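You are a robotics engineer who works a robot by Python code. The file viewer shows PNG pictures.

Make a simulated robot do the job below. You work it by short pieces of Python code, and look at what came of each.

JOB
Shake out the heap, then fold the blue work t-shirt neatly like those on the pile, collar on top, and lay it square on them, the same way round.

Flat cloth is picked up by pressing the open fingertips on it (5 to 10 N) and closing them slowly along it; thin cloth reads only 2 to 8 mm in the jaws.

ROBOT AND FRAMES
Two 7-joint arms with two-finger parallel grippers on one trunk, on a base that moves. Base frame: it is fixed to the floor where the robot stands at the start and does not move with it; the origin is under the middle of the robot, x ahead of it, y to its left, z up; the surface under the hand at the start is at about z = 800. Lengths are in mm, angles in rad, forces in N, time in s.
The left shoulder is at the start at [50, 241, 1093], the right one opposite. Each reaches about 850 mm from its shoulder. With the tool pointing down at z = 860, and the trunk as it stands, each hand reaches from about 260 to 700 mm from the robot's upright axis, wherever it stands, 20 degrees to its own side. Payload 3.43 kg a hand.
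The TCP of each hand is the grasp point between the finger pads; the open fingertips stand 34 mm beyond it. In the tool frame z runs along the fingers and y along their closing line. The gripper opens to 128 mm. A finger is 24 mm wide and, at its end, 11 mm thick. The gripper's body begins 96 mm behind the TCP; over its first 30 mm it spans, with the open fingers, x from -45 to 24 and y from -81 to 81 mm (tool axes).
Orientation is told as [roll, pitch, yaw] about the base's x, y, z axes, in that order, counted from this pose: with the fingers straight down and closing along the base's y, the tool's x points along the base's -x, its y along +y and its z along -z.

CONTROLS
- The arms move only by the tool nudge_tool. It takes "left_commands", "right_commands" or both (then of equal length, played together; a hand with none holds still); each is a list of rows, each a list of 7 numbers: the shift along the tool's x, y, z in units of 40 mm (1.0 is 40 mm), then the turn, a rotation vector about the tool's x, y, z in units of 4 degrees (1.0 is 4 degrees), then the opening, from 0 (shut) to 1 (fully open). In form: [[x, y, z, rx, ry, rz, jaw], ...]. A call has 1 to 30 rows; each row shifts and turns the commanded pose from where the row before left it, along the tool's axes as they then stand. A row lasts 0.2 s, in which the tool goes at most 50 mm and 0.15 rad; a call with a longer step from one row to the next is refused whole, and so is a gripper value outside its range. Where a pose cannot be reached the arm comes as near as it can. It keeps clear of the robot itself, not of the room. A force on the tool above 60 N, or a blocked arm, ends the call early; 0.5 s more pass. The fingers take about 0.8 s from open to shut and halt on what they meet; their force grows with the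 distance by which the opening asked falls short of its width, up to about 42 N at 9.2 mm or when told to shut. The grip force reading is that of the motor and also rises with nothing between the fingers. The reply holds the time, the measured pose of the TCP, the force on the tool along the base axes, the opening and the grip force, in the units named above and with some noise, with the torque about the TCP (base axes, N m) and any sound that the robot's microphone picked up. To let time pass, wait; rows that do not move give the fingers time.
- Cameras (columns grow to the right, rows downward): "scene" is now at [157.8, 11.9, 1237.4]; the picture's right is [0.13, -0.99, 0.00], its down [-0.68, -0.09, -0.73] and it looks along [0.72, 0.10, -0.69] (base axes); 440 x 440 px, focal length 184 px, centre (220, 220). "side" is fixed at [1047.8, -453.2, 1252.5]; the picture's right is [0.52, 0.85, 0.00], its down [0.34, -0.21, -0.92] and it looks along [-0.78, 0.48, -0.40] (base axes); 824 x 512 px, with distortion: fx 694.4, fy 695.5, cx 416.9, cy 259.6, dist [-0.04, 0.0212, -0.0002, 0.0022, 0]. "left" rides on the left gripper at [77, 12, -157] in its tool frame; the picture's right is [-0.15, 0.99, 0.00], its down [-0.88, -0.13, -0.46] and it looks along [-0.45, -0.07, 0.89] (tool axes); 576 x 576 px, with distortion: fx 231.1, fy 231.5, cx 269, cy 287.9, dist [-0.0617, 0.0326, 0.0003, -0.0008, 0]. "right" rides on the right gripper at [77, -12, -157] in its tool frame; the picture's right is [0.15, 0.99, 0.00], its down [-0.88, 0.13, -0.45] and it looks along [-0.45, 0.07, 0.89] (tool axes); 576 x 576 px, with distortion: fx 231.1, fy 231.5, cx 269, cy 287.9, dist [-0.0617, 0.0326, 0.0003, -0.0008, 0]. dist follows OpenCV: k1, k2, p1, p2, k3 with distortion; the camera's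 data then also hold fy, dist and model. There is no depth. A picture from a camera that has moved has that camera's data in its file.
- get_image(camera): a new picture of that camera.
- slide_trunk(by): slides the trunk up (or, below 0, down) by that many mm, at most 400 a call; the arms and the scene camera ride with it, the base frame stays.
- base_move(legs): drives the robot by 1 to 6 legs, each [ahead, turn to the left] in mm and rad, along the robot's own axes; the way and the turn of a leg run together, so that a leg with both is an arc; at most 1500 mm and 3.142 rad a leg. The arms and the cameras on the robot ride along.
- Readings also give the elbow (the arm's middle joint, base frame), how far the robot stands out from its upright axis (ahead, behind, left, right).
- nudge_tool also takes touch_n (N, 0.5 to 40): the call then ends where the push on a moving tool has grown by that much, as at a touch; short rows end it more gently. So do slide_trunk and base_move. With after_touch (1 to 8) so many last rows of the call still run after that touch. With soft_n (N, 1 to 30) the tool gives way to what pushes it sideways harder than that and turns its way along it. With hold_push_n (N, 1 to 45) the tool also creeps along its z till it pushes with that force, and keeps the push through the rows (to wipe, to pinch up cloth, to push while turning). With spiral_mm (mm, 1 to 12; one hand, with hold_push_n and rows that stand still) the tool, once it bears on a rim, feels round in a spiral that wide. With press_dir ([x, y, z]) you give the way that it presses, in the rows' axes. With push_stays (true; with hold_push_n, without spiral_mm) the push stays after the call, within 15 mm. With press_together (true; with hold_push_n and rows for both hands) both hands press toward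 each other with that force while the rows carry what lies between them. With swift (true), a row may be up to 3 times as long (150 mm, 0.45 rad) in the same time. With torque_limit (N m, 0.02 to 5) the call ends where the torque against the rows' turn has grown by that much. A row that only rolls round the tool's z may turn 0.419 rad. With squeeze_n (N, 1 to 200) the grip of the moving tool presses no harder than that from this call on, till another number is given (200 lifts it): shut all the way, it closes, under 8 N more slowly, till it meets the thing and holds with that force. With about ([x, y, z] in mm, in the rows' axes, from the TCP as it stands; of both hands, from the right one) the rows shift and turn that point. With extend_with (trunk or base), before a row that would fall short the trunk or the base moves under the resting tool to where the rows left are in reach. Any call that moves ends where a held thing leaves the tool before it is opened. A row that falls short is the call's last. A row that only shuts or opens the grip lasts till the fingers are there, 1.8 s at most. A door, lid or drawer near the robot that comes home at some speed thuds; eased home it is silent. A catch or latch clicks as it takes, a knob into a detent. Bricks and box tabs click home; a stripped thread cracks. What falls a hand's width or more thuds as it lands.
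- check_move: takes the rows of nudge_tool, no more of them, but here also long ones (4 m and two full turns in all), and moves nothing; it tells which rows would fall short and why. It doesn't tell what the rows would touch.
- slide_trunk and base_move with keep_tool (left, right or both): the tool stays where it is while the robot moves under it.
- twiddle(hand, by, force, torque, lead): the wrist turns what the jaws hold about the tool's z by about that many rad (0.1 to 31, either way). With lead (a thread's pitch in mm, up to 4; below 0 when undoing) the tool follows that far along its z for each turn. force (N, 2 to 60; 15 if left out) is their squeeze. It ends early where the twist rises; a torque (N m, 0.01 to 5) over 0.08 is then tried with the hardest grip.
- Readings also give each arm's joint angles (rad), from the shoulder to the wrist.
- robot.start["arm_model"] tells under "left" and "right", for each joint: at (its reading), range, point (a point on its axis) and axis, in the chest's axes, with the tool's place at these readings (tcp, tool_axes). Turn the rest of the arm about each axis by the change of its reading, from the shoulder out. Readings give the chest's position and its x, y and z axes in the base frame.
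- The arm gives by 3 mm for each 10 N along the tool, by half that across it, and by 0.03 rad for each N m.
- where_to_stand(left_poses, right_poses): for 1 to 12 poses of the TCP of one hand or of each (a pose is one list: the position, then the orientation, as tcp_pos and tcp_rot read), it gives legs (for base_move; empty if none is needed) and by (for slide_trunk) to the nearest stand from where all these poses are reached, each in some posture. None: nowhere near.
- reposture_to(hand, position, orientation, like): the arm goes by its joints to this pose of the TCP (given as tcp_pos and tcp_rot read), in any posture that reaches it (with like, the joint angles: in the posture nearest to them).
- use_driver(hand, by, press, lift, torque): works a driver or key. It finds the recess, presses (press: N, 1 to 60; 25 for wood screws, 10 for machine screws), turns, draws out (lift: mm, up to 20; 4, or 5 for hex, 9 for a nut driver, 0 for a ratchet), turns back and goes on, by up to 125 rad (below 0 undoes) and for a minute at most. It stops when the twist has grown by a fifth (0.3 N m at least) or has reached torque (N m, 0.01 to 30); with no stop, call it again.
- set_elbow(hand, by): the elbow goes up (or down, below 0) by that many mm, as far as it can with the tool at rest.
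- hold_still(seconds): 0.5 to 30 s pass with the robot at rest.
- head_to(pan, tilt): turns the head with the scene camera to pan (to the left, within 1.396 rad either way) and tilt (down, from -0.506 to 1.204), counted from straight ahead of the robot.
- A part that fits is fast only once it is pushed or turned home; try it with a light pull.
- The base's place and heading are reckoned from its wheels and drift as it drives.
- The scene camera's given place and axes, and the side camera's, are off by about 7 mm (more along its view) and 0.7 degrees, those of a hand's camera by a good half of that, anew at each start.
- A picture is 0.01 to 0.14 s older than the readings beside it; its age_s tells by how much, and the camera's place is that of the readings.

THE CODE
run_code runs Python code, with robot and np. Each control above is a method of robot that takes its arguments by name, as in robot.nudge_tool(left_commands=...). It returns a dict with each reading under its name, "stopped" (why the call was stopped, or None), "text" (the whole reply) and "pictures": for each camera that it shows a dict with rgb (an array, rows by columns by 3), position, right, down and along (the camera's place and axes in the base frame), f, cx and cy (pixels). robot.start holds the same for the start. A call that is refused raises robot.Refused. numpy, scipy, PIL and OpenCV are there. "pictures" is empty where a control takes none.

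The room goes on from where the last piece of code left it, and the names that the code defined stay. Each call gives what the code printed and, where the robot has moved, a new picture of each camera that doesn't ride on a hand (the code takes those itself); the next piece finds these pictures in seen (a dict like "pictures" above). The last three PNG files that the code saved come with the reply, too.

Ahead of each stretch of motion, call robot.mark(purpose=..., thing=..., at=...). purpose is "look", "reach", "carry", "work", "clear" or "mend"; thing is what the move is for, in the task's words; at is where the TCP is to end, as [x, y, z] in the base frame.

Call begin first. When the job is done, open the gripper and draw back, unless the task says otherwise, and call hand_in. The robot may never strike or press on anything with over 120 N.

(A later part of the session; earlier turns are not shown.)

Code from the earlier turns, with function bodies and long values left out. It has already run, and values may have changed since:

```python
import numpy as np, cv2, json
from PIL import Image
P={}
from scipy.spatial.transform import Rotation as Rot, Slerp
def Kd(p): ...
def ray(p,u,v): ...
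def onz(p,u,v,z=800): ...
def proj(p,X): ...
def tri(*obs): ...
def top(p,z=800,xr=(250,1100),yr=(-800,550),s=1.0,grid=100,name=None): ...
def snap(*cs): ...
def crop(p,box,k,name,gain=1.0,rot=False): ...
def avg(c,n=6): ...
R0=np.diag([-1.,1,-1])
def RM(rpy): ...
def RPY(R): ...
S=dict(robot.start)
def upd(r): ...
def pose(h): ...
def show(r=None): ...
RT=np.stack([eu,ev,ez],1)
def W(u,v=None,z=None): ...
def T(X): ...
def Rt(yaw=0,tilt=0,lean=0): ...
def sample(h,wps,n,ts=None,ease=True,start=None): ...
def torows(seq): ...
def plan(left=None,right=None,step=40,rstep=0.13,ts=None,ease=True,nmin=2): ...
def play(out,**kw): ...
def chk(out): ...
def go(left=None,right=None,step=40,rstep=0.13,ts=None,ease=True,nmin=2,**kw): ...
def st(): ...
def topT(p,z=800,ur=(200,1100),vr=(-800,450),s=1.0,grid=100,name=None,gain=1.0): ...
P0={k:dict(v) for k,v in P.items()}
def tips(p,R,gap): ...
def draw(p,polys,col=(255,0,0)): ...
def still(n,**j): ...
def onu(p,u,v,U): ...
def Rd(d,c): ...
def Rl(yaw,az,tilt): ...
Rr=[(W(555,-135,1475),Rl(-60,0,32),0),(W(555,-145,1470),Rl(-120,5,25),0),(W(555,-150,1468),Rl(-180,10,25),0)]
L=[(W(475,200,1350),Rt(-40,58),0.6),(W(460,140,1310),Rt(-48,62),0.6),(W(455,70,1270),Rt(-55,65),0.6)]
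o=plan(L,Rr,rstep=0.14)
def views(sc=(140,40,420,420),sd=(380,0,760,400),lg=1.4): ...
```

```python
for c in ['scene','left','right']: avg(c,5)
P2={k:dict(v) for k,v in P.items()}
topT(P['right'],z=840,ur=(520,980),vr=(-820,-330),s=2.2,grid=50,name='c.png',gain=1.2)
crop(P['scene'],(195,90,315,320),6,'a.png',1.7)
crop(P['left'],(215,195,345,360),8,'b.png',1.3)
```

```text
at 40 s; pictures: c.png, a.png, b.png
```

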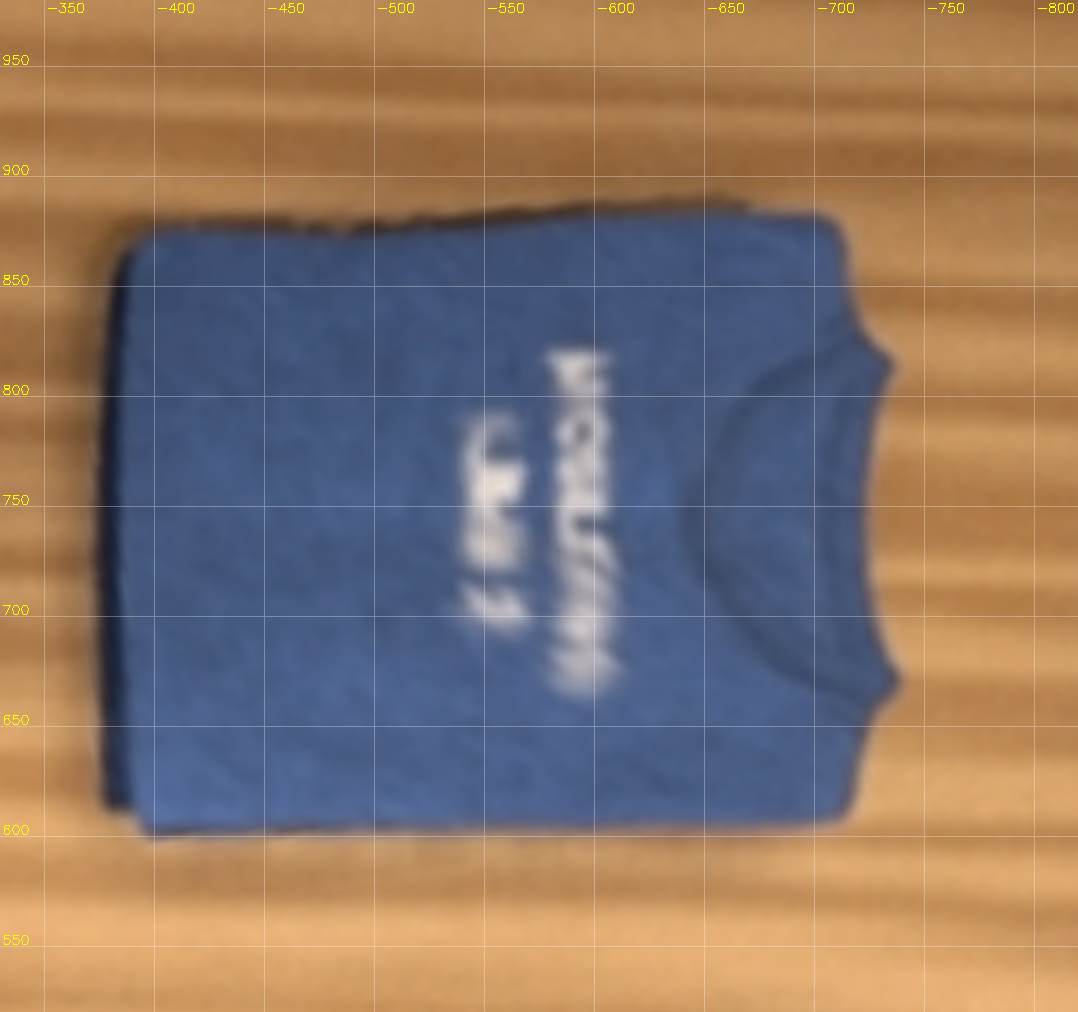

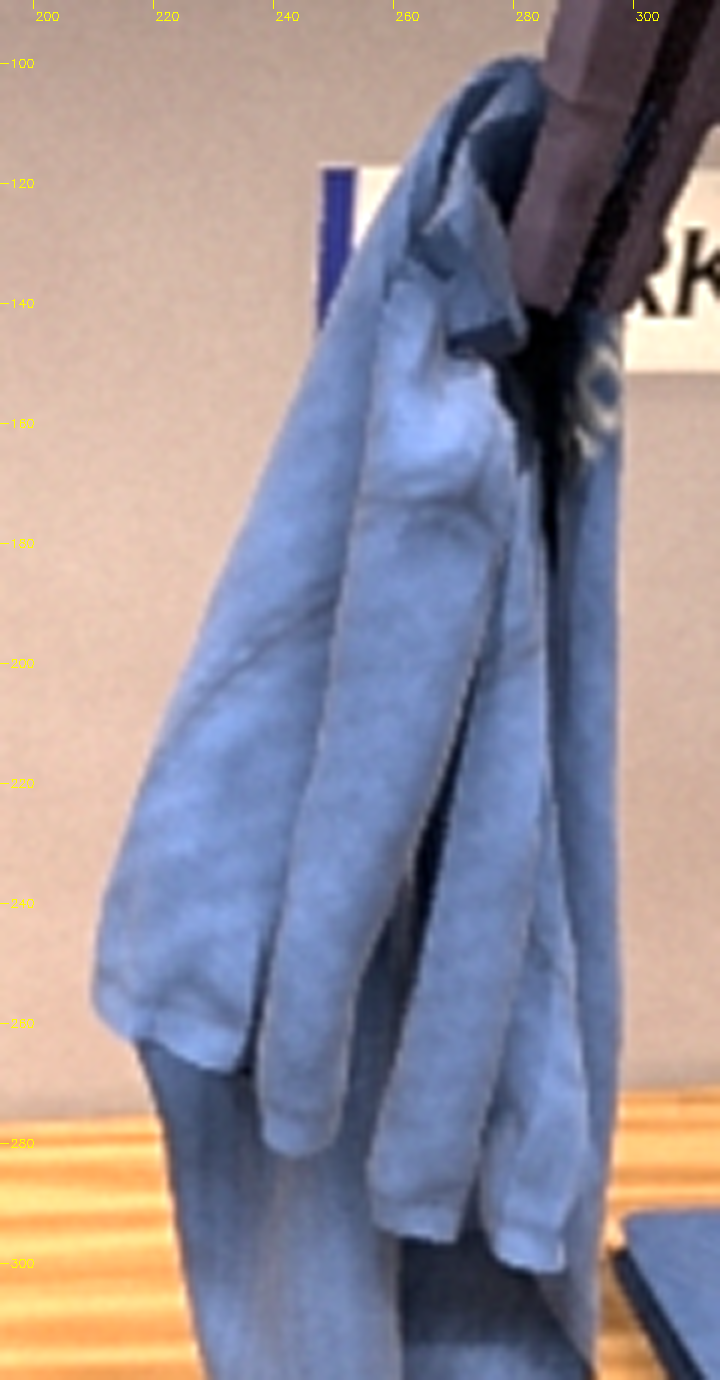

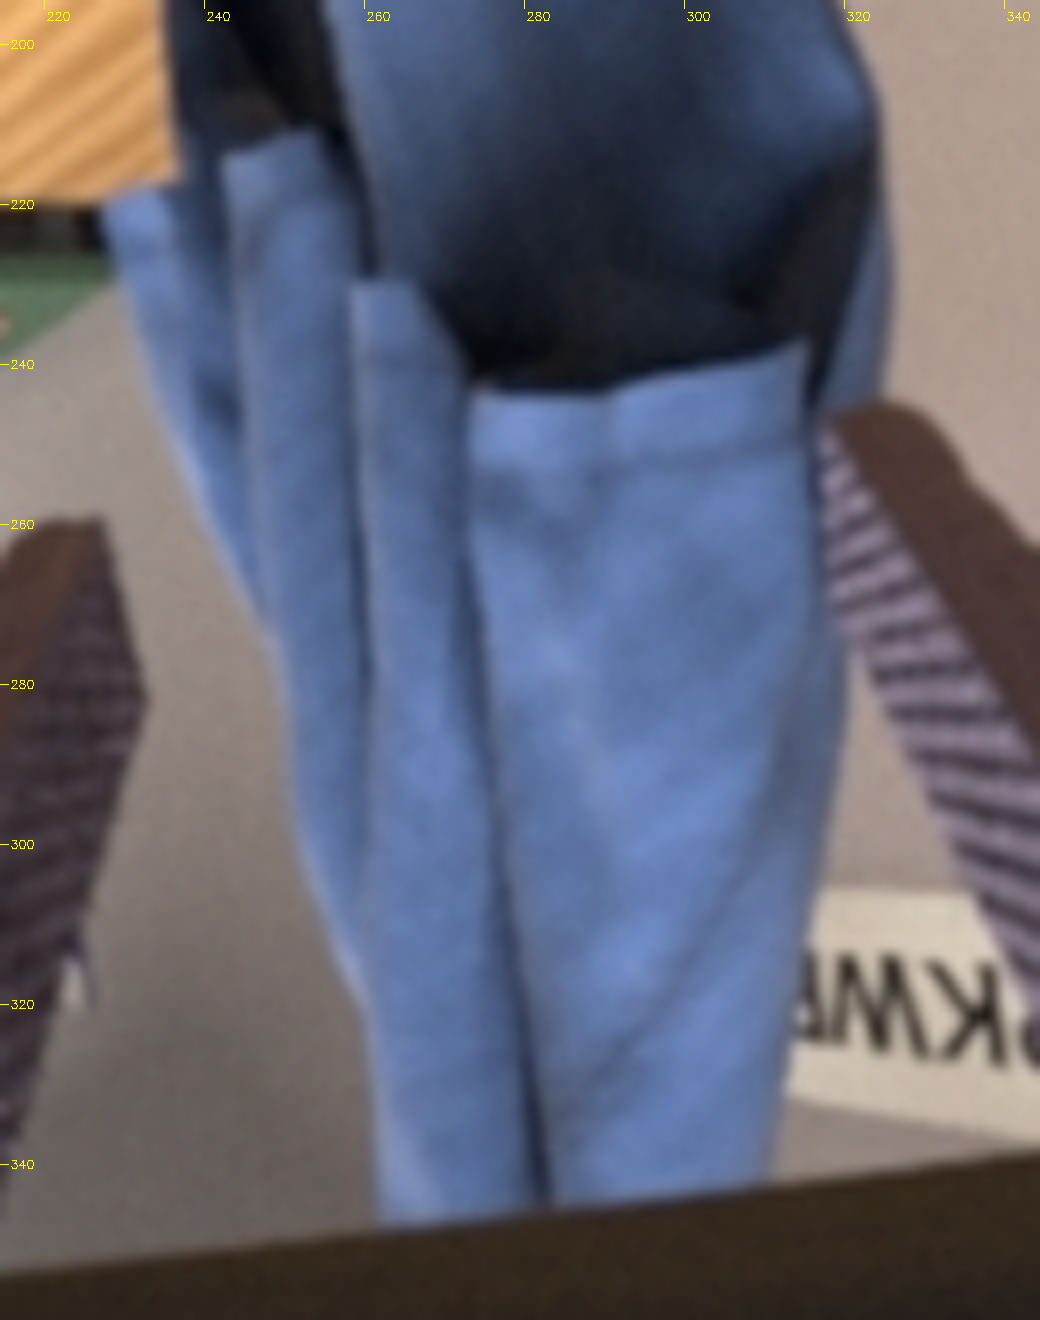

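```python
s=dict(robot.start)
tl=tips(np.array(s['left_tcp_pos']),RM(s['left_tcp_rot']),128); tr=tips(np.array(s['right_tcp_pos']),RM(s['right_tcp_rot']),128)
crop(draw(P0['scene'],tl+tr),(130,160,380,240),6,'a.png',1.3)
crop(draw(P['scene'],tips(*pose('left'),S['left_finger_gap'])+tips(*pose('right'),S['right_finger_gap'])),(130,110,320,330),5,'b.png',1.3)
crop(draw(P['left'],tips(*pose('left'),S['left_finger_gap'])),(200,230,350,300),8,'c.png',1.3)
for nm,a,b in (('p2 tip',(244,281.5),(262,230)),('p1 r',(234,268),(274,243.5)),('p3',(266,296),(249,212)),('p4',(287,301),(229,219.5))):
    X,e=tri((P['scene'],*a),(P['left'],*b)); print(nm,T(X).round(0),np.round(e,1))
print(T(P['scene']['position']),T(P['left']['position']))
```

```text
p2 tip [ 548.  -88. 1182.] [4.9 4.9]
p1 r [ 555.  -69. 1208.] [4.1 4.1]
p3 [ 556. -138. 1137.] [5.8 5.8]
p4 [ 533. -172. 1141.] [4.3 4.3]
[ 259.64349492  -15.8058706  1411.3       ] [ 363.61012328  221.55712186 1266.1       ]
at 40 s; pictures: a.png, b.png, c.png
```

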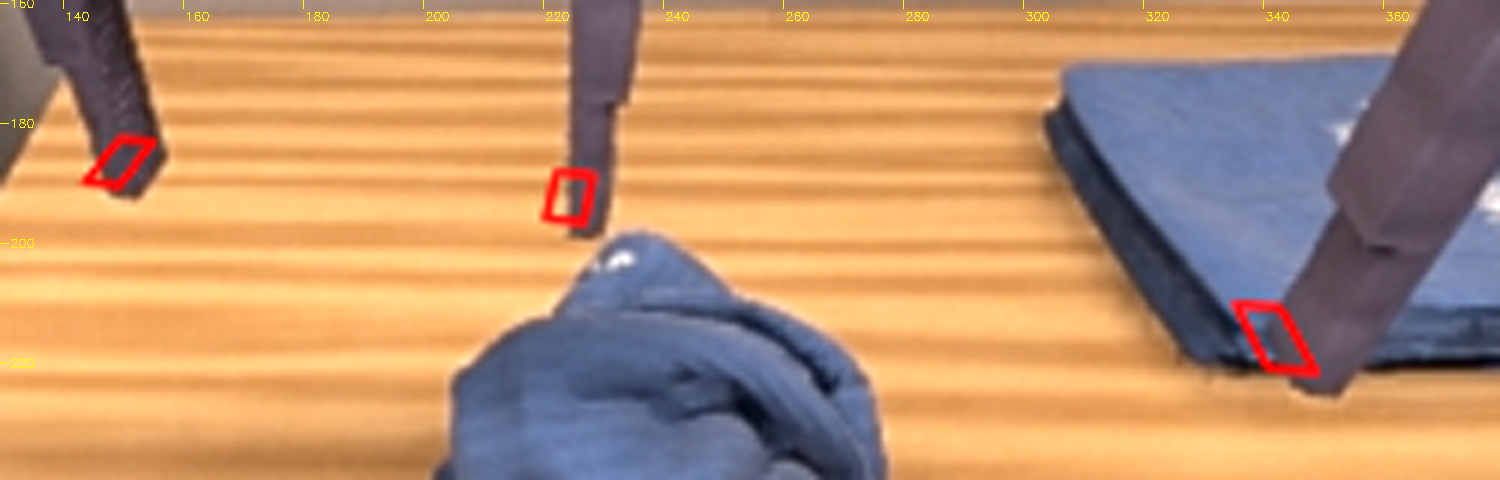

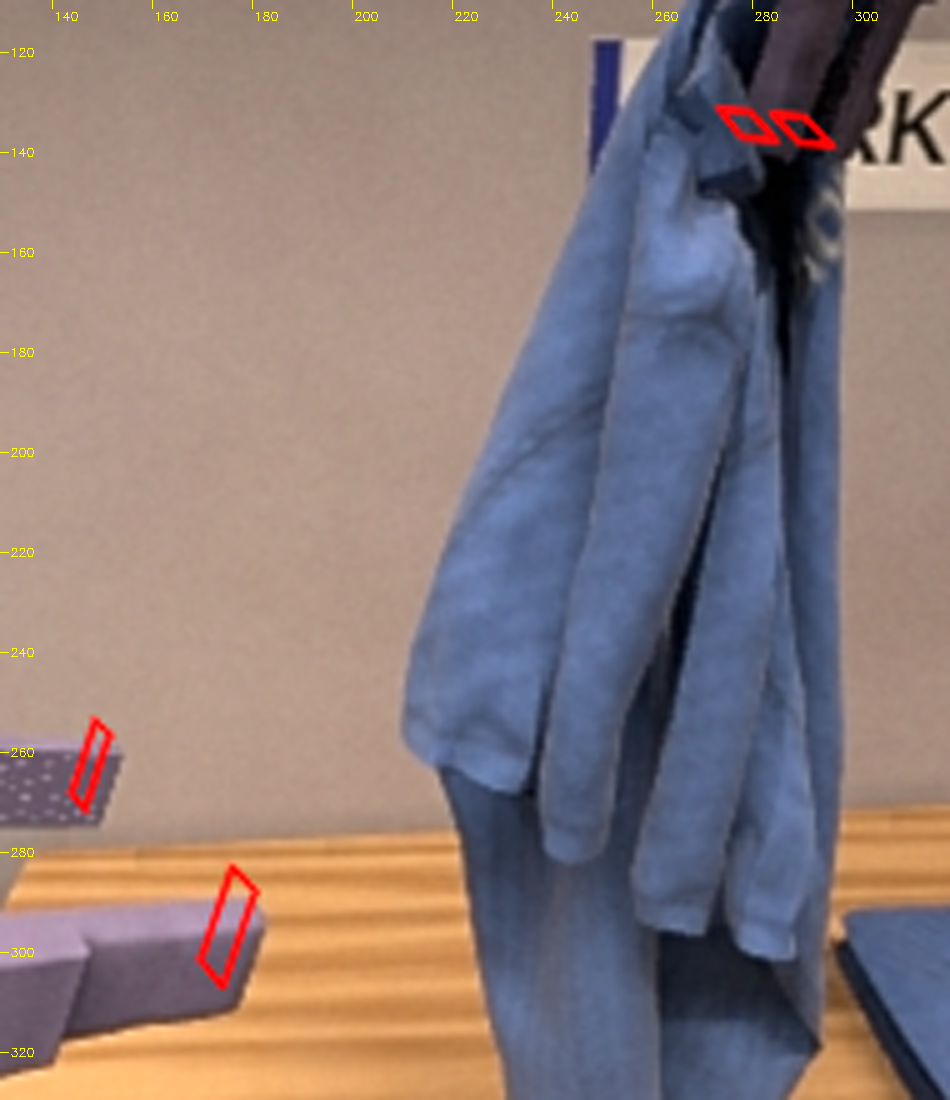

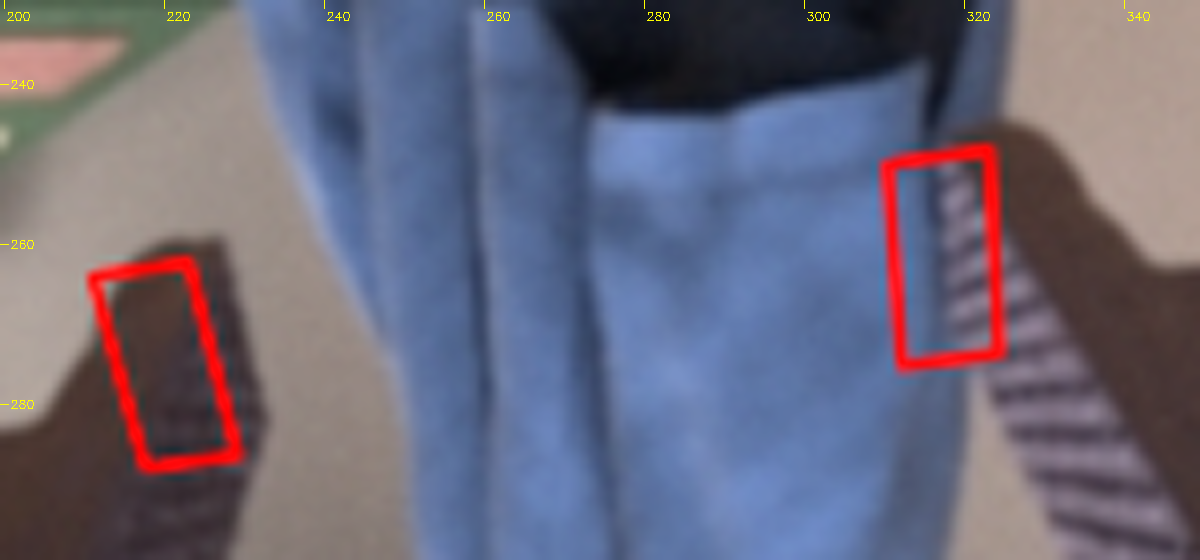

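```python
print(proj(P['right'],np.vstack(tips(*pose('right'),S['right_finger_gap']))).round(1))
Rtmp=Rt(-38); pt=W(668.6,-99.8,935)
fake=dict(P['right']); pr,Rr_=pose('right'); M=Rtmp@Rr_.T
fake['position']=pt+M@(P['right']['position']-pr)
for k in('right','down','along'): fake[k]=M@P['right'][k]
print(proj(fake,np.vstack(tips(pt,Rtmp,103))).round(1))
OFF={'scene':(3.2,2.0),'left':(5,-2),'right':(0,0),'side':(0,0)}
def fix(c,p):
    p=dict(p); p['cx']=p['cx']+OFF[c][0]; p['cy']=p['cy']+OFF[c][1]; return p
def snap(*cs):
    for c in cs or ['scene','side','left','right']:
        P[c]=fix(c,robot.get_image(camera=c)['pictures'][c])
    return P
def avg(c,n=4):
    ps=[robot.get_image(camera=c)['pictures'][c] for i in range(n)]
    p=dict(ps[-1]); p['rgb']=np.mean([q['rgb'].astype(float) for q in ps],0).round().astype(np.uint8)
    P[c]=fix(c,p); return P[c]
for c in ['scene','left','right']: avg(c,3)
def rayplane(p,uv,q,a,b):
    n=np.cross(ray(q,*a),ray(q,*b)); r=ray(p,*uv)
    return T(p['position']+r*((q['position']-p['position'])@n)/(r@n))
for uv in ((268,172),(262,205),(255,230),(244,275)):
    print('p2',uv,rayplane(P['scene'],uv,P['left'],(265,240),(271,340)).round(0))
for uv in ((280,205),(274,240),(266,290)):
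    print('p3',uv,rayplane(P['scene'],uv,P['left'],(250,220),(258,300)).round(0))
for uv in ((246,200),(240,230),(233,262)):
    print('p1 inner',uv,rayplane(P['scene'],uv,P['left'],(276,250),(286,340)).round(0))
for uv in ((228,200),(213,240)):
    print('p1 outer',uv,rayplane(P['scene'],uv,P['left'],(305,250),(303,340)).round(0))
crop(P['right'],(180,200,330,330),8,'a.png',1.8)
```

```text
[[262.9 279.7]
 [266.7 254.7]
 [254.  252.8]
 [250.8 278. ]
 [270.8 280.8]
 [275.  255.9]
 [287.6 257.7]
 [282.8 282.4]]
[[210.  272.5]
 [211.  246.8]
 [198.  245. ]
 [197.7 270.9]
 [321.9 287.7]
 [328.7 263.7]
 [340.7 265.4]
 [333.4 289.3]]
p2 (268, 172) [ 543. -111. 1386.]
p2 (262, 205) [ 544. -106. 1334.]
p2 (255, 230) [ 543.  -97. 1291.]
p2 (244, 275) [ 542.  -81. 1201.]
p3 (280, 205) [ 542. -135. 1334.]
p3 (274, 240) [ 543. -132. 1270.]
p3 (266, 290) [ 545. -127. 1161.]
p1 inner (246, 200) [ 556.  -82. 1340.]
p1 inner (240, 230) [ 551.  -72. 1288.]
p1 inner (233, 262) [ 545.  -60. 1228.]
p1 outer (228, 200) [ 572.  -53. 1337.]
p1 outer (213, 240) [ 564.  -25. 1265.]
at 40 s; pictures: a.png
```

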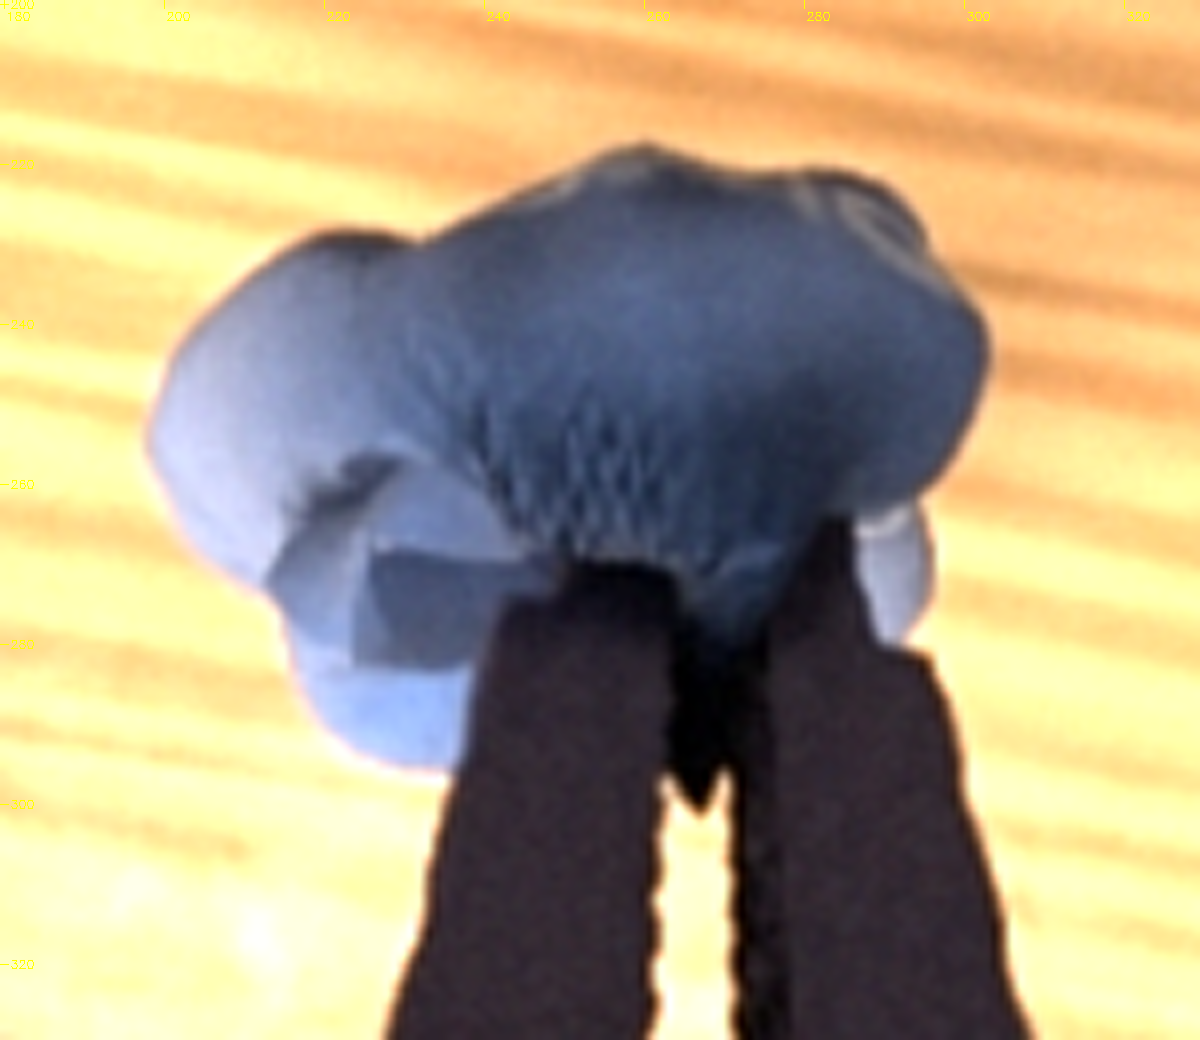

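```python
OFF['right']=(-2.3,1.7); avg('right',2)
for uv in ((237,296),(225,294),(218,288),(214,276),(198,255)):
    print(uv,T(onz(P['right'],*uv,1385)).round(0),T(onz(P['right'],*uv,1340)).round(0))
for uv in ((256,170),(279,172),(253,190),(276,190)): print(uv,onu(P['scene'],*uv,545).round(0))
for yaw in (-25,-35):
    Rg=Rt(yaw,70); d=Rg[:,2]
    tip=W(560,-116,1362); g=tip-34*d
    L=[(g-d*110+W(0,25,0),Rt(yaw-8,68),0.5),(g-d*60,Rg,0.46),(g,Rg,0.46)]
    o=plan(L); r=chk(o); print(T(g),T(g-236*d))
```

```text
(237, 296) [ 538. -118. 1385.] [ 534. -112. 1340.]
(225, 294) [ 538. -104. 1385.] [ 534.  -96. 1340.]
(218, 288) [ 543.  -95. 1385.] [ 540.  -86. 1340.]
(214, 276) [ 556.  -89. 1385.] [ 555.  -78. 1340.]
(198, 255) [ 577.  -68. 1385.] [ 579.  -53. 1340.]
(256, 170) [ 545.  -93. 1389.]
(279, 172) [ 545. -129. 1386.]
(253, 190) [ 545.  -90. 1359.]
(276, 190) [ 545. -127. 1358.]
13 rows: left hand would fall short: row 9, 10, 11, 12, 13 (row 9: the arm would meet the robot's body; short by 33.0 mm and 0.07 rad; another posture of the arm reaches the last pose; with extend_with the robot looks for a place from which the rows are in reach)
[ 531.04387485 -102.49753709 1373.62868487] [ 330.0543003    -8.77455927 1454.3454387 ]
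13 rows: every row is in reach
[ 533.82846154  -97.67449148 1373.62868487] [ 352.16719454   29.52609707 1454.3454387 ]
at 40 s; pictures: scene, side
```

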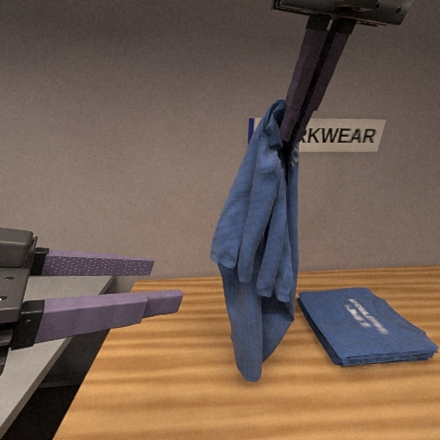

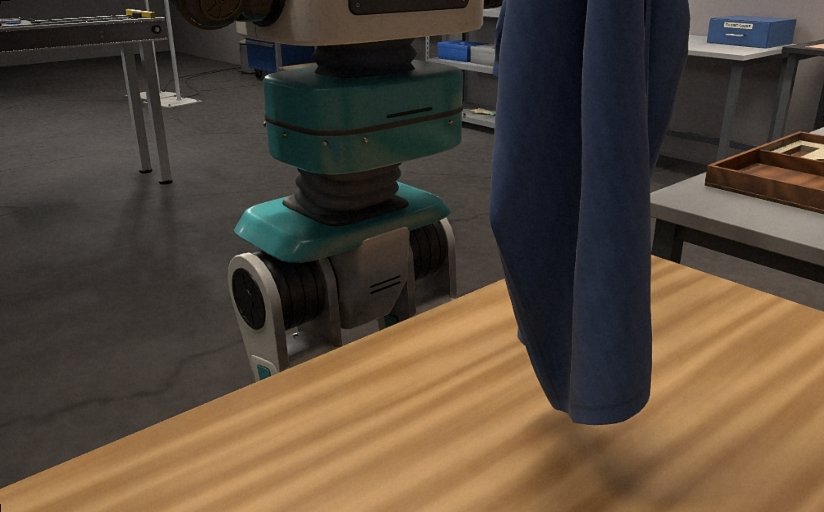

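```python
def tipp(h):
    p,R=pose(h); return p+34*R[:,2]
def attip(tip,R,j=None): return (np.array(tip)-34*R[:,2],R,j)
tr_=tipp('right')
Rg=Rt(-48,78); d=Rg[:,2]
L=[attip(W(569,-95,1362)-d*65,Rg,0.36)]
Rr=[attip(tr_,Rl(-220,-30,25),0)]
o=plan(L,Rr,step=20,rstep=0.08); r=chk(o)
if 'every row' in r['text']:
    play(o); upd(robot.hold_still(seconds=1.5)); st()
    for c in ['scene','left','right']: avg(c,3)
    crop(P['scene'],(170,90,320,320),5,'a.png',1.7)
    crop(P['left'],(190,150,360,360),6,'b.png',1.3)
    crop(P['right'],(150,200,330,350),6,'c.png',1.6)
```

```text
12 rows: every row is in reach
left uvz [ 503.7  -23.3 1382.7] dir [ 0.65 -0.73 -0.21] close [ 0.75  0.67 -0.  ] F [-1.  -1.6  1.6] gap 45.9 gf 0.0 q [2.353, 0.794, -1.588, 2.22, -1.908, 0.675, -2.0]
right uvz [ 556.4 -139.9 1468.2] dir [ 0.36 -0.21 -0.91] close [-0.63 -0.77 -0.07] F [-0.1 -0.5 -1.3] gap 7.3 gf 39.2 q [2.71, 0.037, -2.135, 0.738, -0.897, 1.955, 1.201]
t 44.1 base [90.8, 11.7, 0.186] chest [89.1, 8.7, 1228.1] stopped None
at 44 s; pictures: scene, side, a.png, b.png, c.png
```

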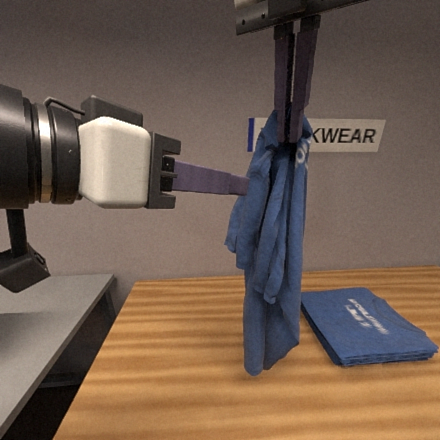

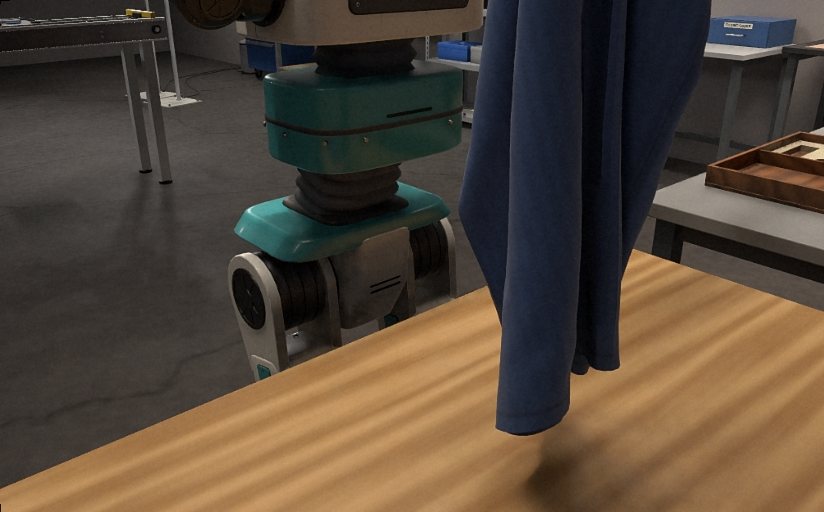

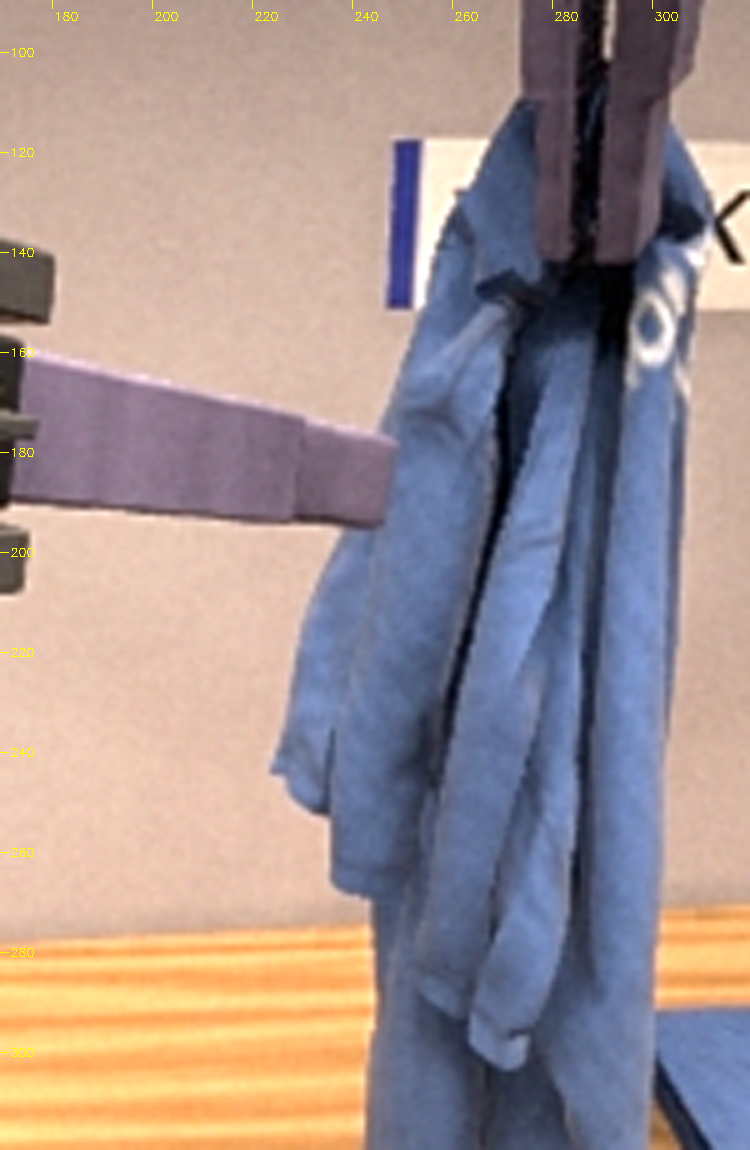

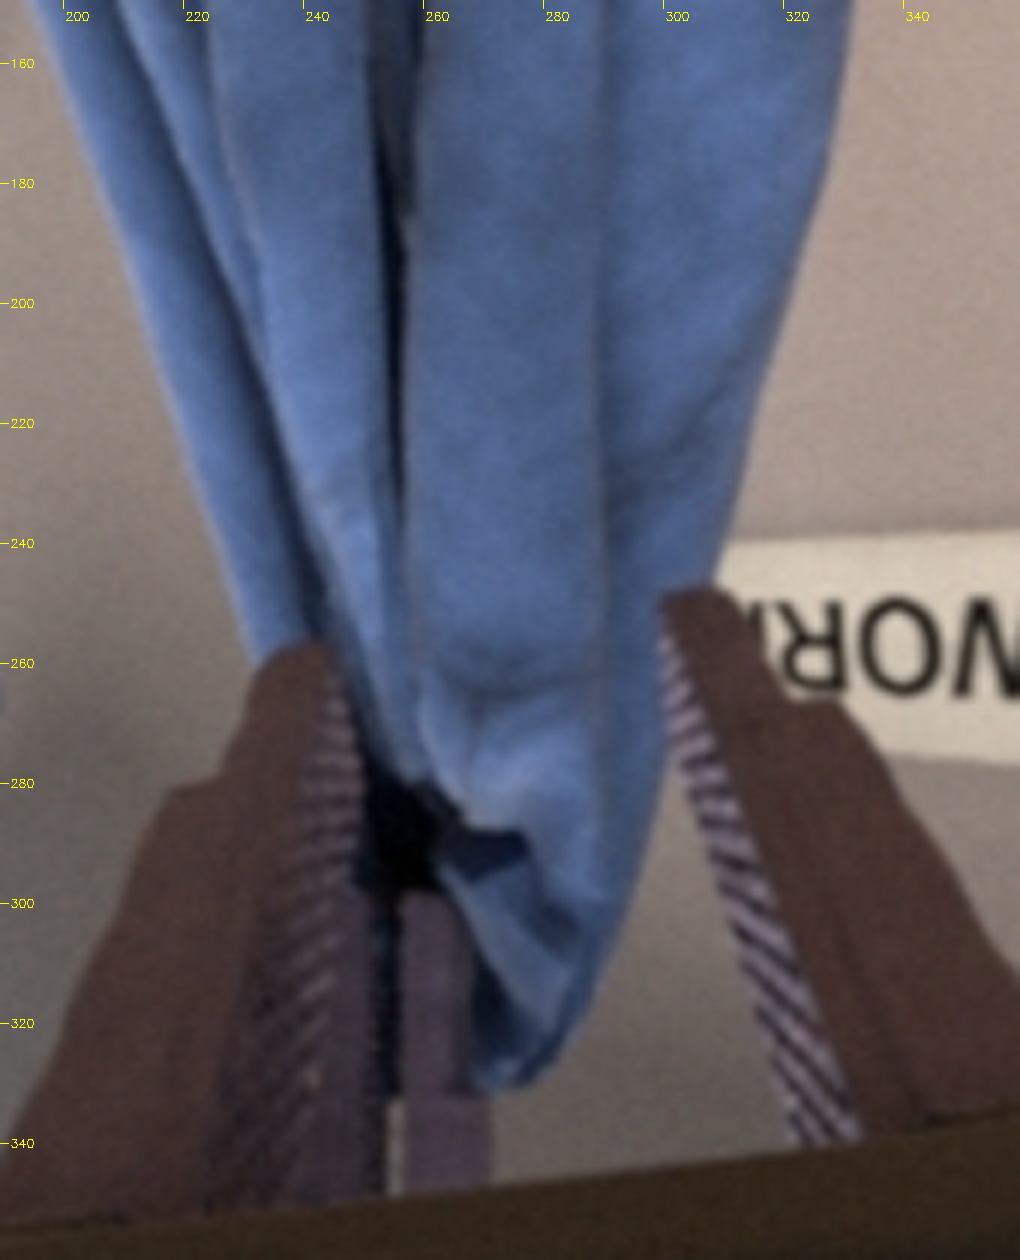

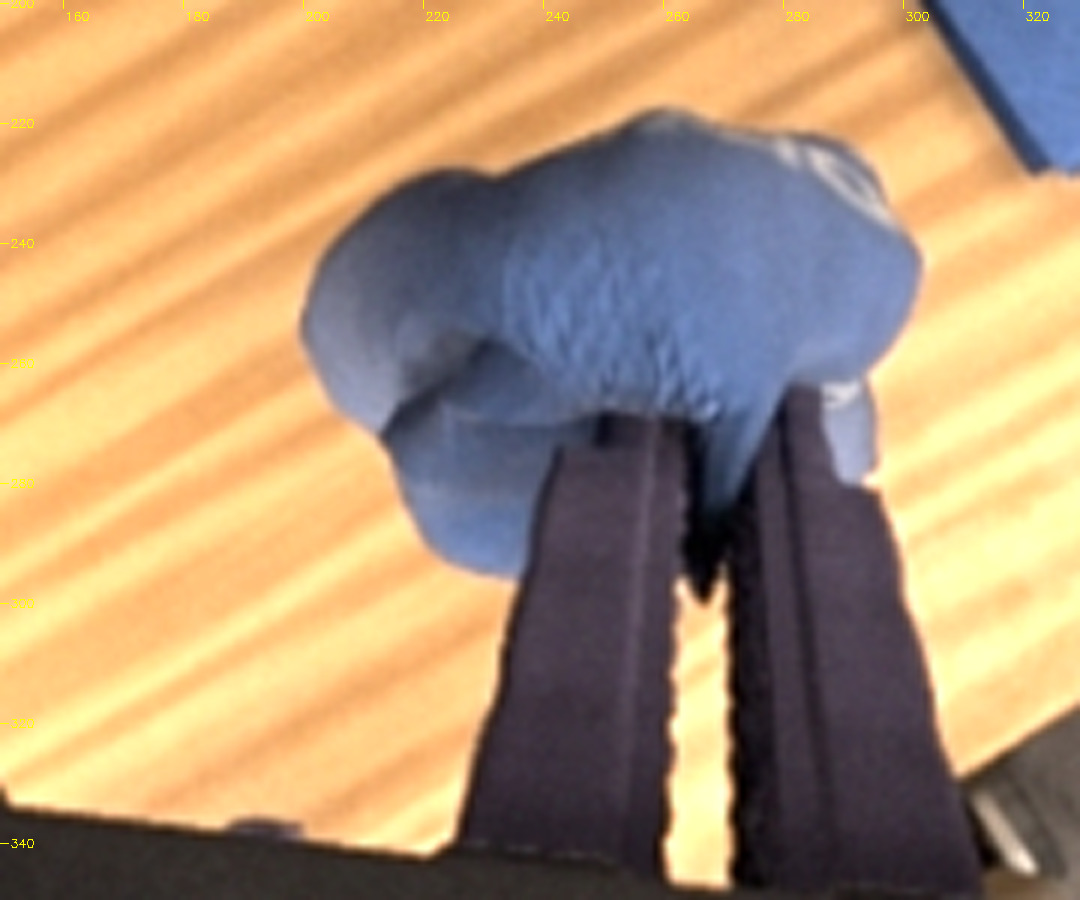

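```python
for uv in ((258,173),(255,190)):
    print(rayplane(P['scene'],uv,P['left'],(269,200),(269,265)).round(0))
tip=W(569,-95,1360)+d*24-Rg[:,1]*1.5
print(proj(P['left'],np.vstack(tips(tip-34*d,Rg,44))).round(0).tolist(), proj(P['scene'],np.vstack(tips(tip-34*d,Rg,44))).round(0).tolist())
go([attip(tip,Rg,0.35)],step=18)
snap('scene','left'); a=P['left']['rgb'][170:360,190:360].copy(); crop(P['scene'],(200,100,320,260),6,'a.png',1.7)
play({'left':[[0,0,0,0,0,0,0.15],[0,0,0,0,0,0,0.0]]}); st()
for c in ['scene','left']: avg(c,3)
crop(P['scene'],(190,100,320,320),5,'b.png',1.7)
Image.fromarray(cv2.resize(np.clip(np.hstack([a,P['left']['rgb'][170:360,190:360]])*1.4,0,255).astype(np.uint8),None,fx=4.5,fy=4.5,interpolation=cv2.INTER_CUBIC)).save('c.png')
```

```text
[ 562. -101. 1383.]
[ 566.  -99. 1355.]
[[257.0, 250.0], [253.0, 231.0], [245.0, 232.0], [248.0, 251.0], [292.0, 245.0], [289.0, 226.0], [298.0, 224.0], [300.0, 244.0]] [[273.0, 182.0], [270.0, 196.0], [276.0, 197.0], [279.0, 183.0], [251.0, 180.0], [249.0, 193.0], [245.0, 192.0], [247.0, 180.0]]
left uvz [ 561.7  -89.2 1362.5] dir [ 0.66 -0.72 -0.21] close [0.74 0.67 0.  ] F [-1.3 -2.4  1.9] gap 2.6 gf 12.8 q [2.224, 0.538, -1.627, 2.014, -2.147, 0.66, -1.88]
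right uvz [ 556.4 -139.8 1468.2] dir [ 0.36 -0.21 -0.91] close [-0.63 -0.77 -0.07] F [-0.4 -0.1 -1.5] gap 7.3 gf 39.2 q [2.709, 0.035, -2.135, 0.735, -0.897, 1.957, 1.199]
t 53.4 base [90.8, 11.7, 0.186] chest [89.1, 8.7, 1227.7] stopped None
at 53 s; pictures: scene, side, a.png, b.png, c.png
```

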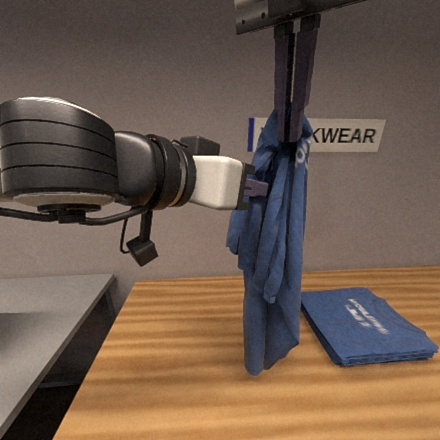

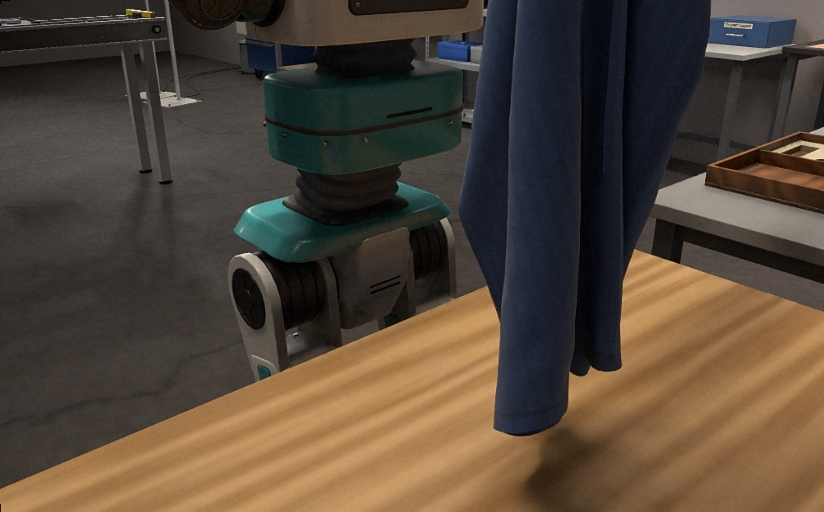

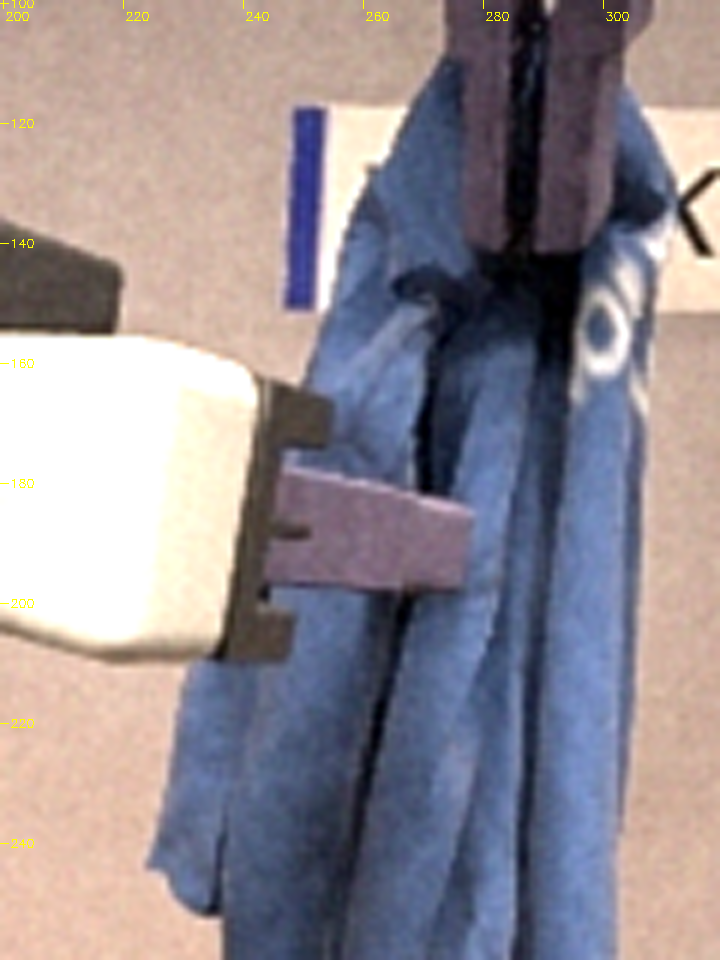

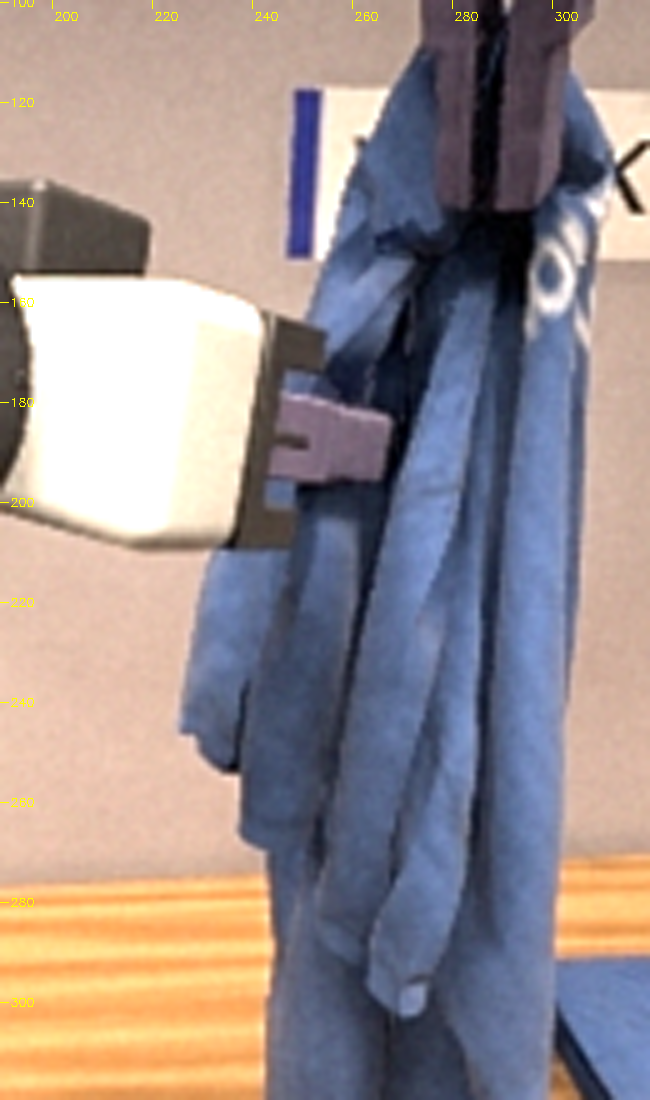

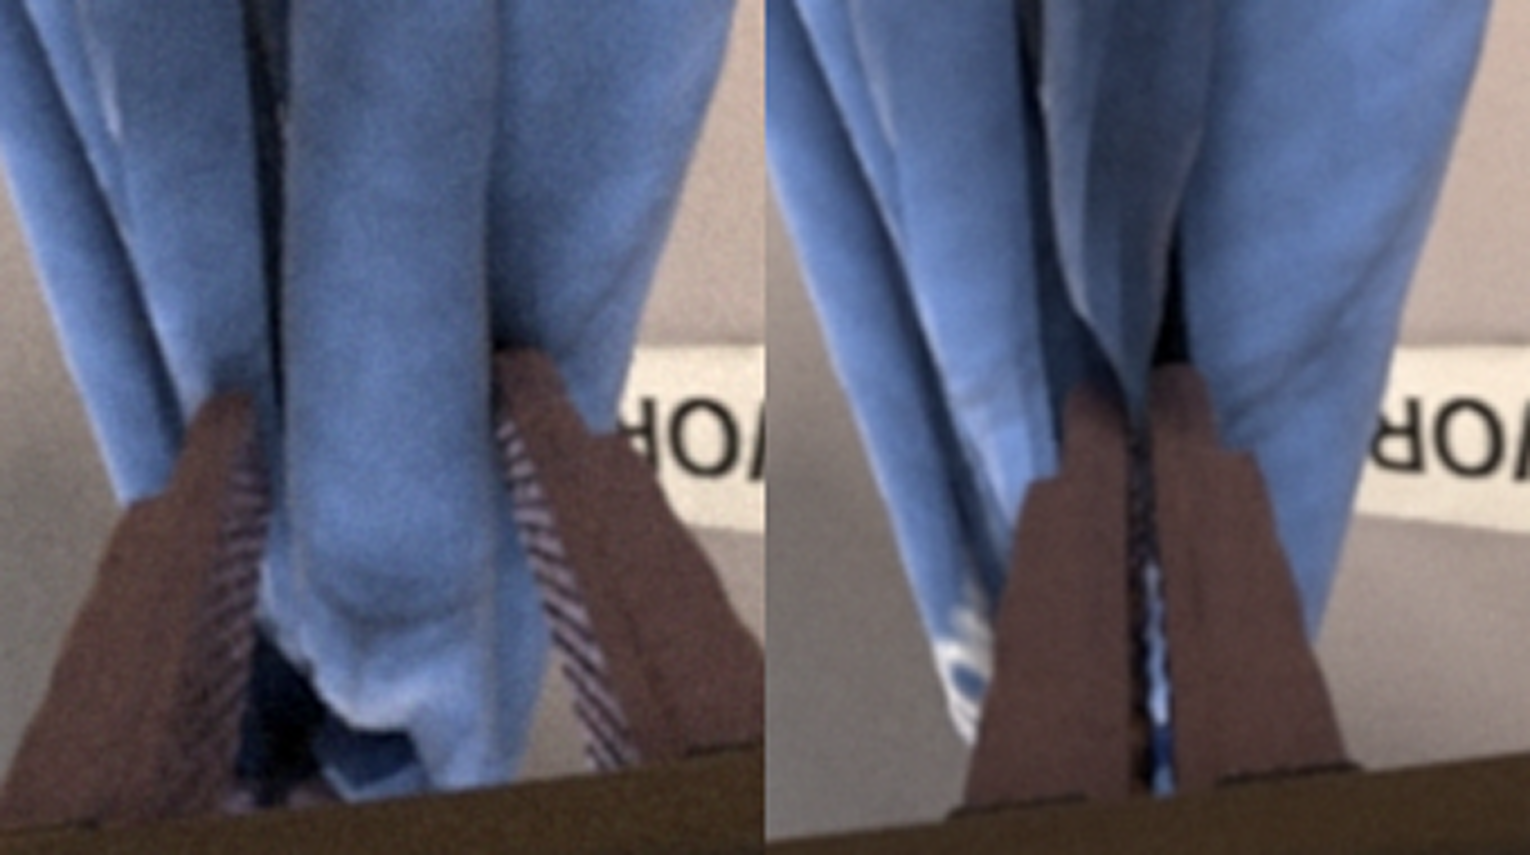

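```python
L=[attip(W(575,-85,1400),Rl(-40,-52,74),0),attip(W(540,-30,1490),Rl(0,-70,58),0),attip(W(490,10,1545),Rl(45,-85,54),0),attip(W(460,20,1555),Rl(85,-88,55),0)]
Rr=[attip(W(555,-230,1450),Rl(-195,-10,22),0.45),attip(W(520,-330,1360),Rl(-160,40,25),0.6),attip(W(470,-330,1200),Rl(-120,75,40),0.7),attip(W(440,-230,1050),Rl(-90,85,55),0.7)]
o=plan(L,Rr,ts=[1,2.2,3.4,4.6],step=45,rstep=0.14); r=chk(o)
```

```text
29 rows: every row is in reach
at 53 s; pictures: scene, side
```

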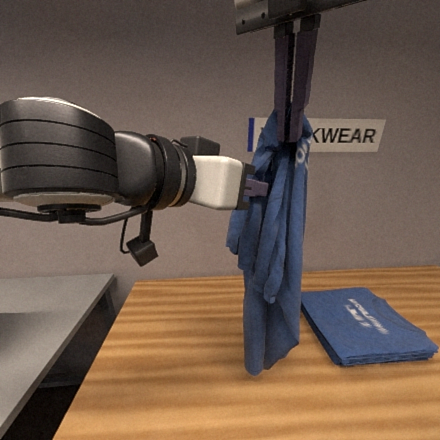

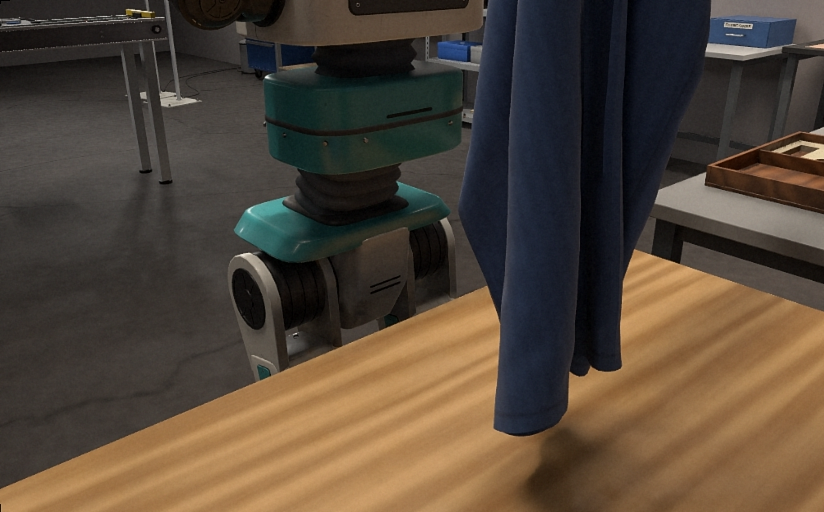

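```python
robot.mark(purpose='reach',thing='hem corner of the t-shirt',at=W(440,-230,1050).tolist())
play({'left':[[0,0,0,0,0,0,0.0]],'right':[[0,0,0,0,0,0,0.35]]}); print(S['left_finger_gap'],S['left_grasp_force'])
o=plan(L,Rr,ts=[1,2.2,3.4,4.6],step=45,rstep=0.14)
play(o); upd(robot.head_to(pan=0.0,tilt=0.72)); upd(robot.hold_still(seconds=1.0)); st()
views(sc=(90,0,370,420),sd=(380,0,760,400))
```

```text
2.6 12.6
left uvz [ 458.7   49.8 1574.4] dir [ 0.03 -0.82 -0.57] close [-0.99  0.04 -0.1 ] F [-3.8 -0.4 -0.6] gap 2.6 gf 12.9 q [2.557, 0.412, -1.557, 0.817, -0.347, 1.681, -0.639]
right uvz [ 439.4 -259.6 1069.4] dir [ 0.07  0.82 -0.57] close [ 1.   -0.04  0.07] F [-1.  -1.7  0.8] gap 89.4 gf 0.2 q [2.119, 1.655, -2.168, 2.059, -0.731, 1.141, -1.365]
t 63.8 base [90.8, 11.7, 0.186] chest [89.1, 8.7, 1227.7] stopped None
at 65 s; pictures: scene, side, a.png, b.png, c.png
```

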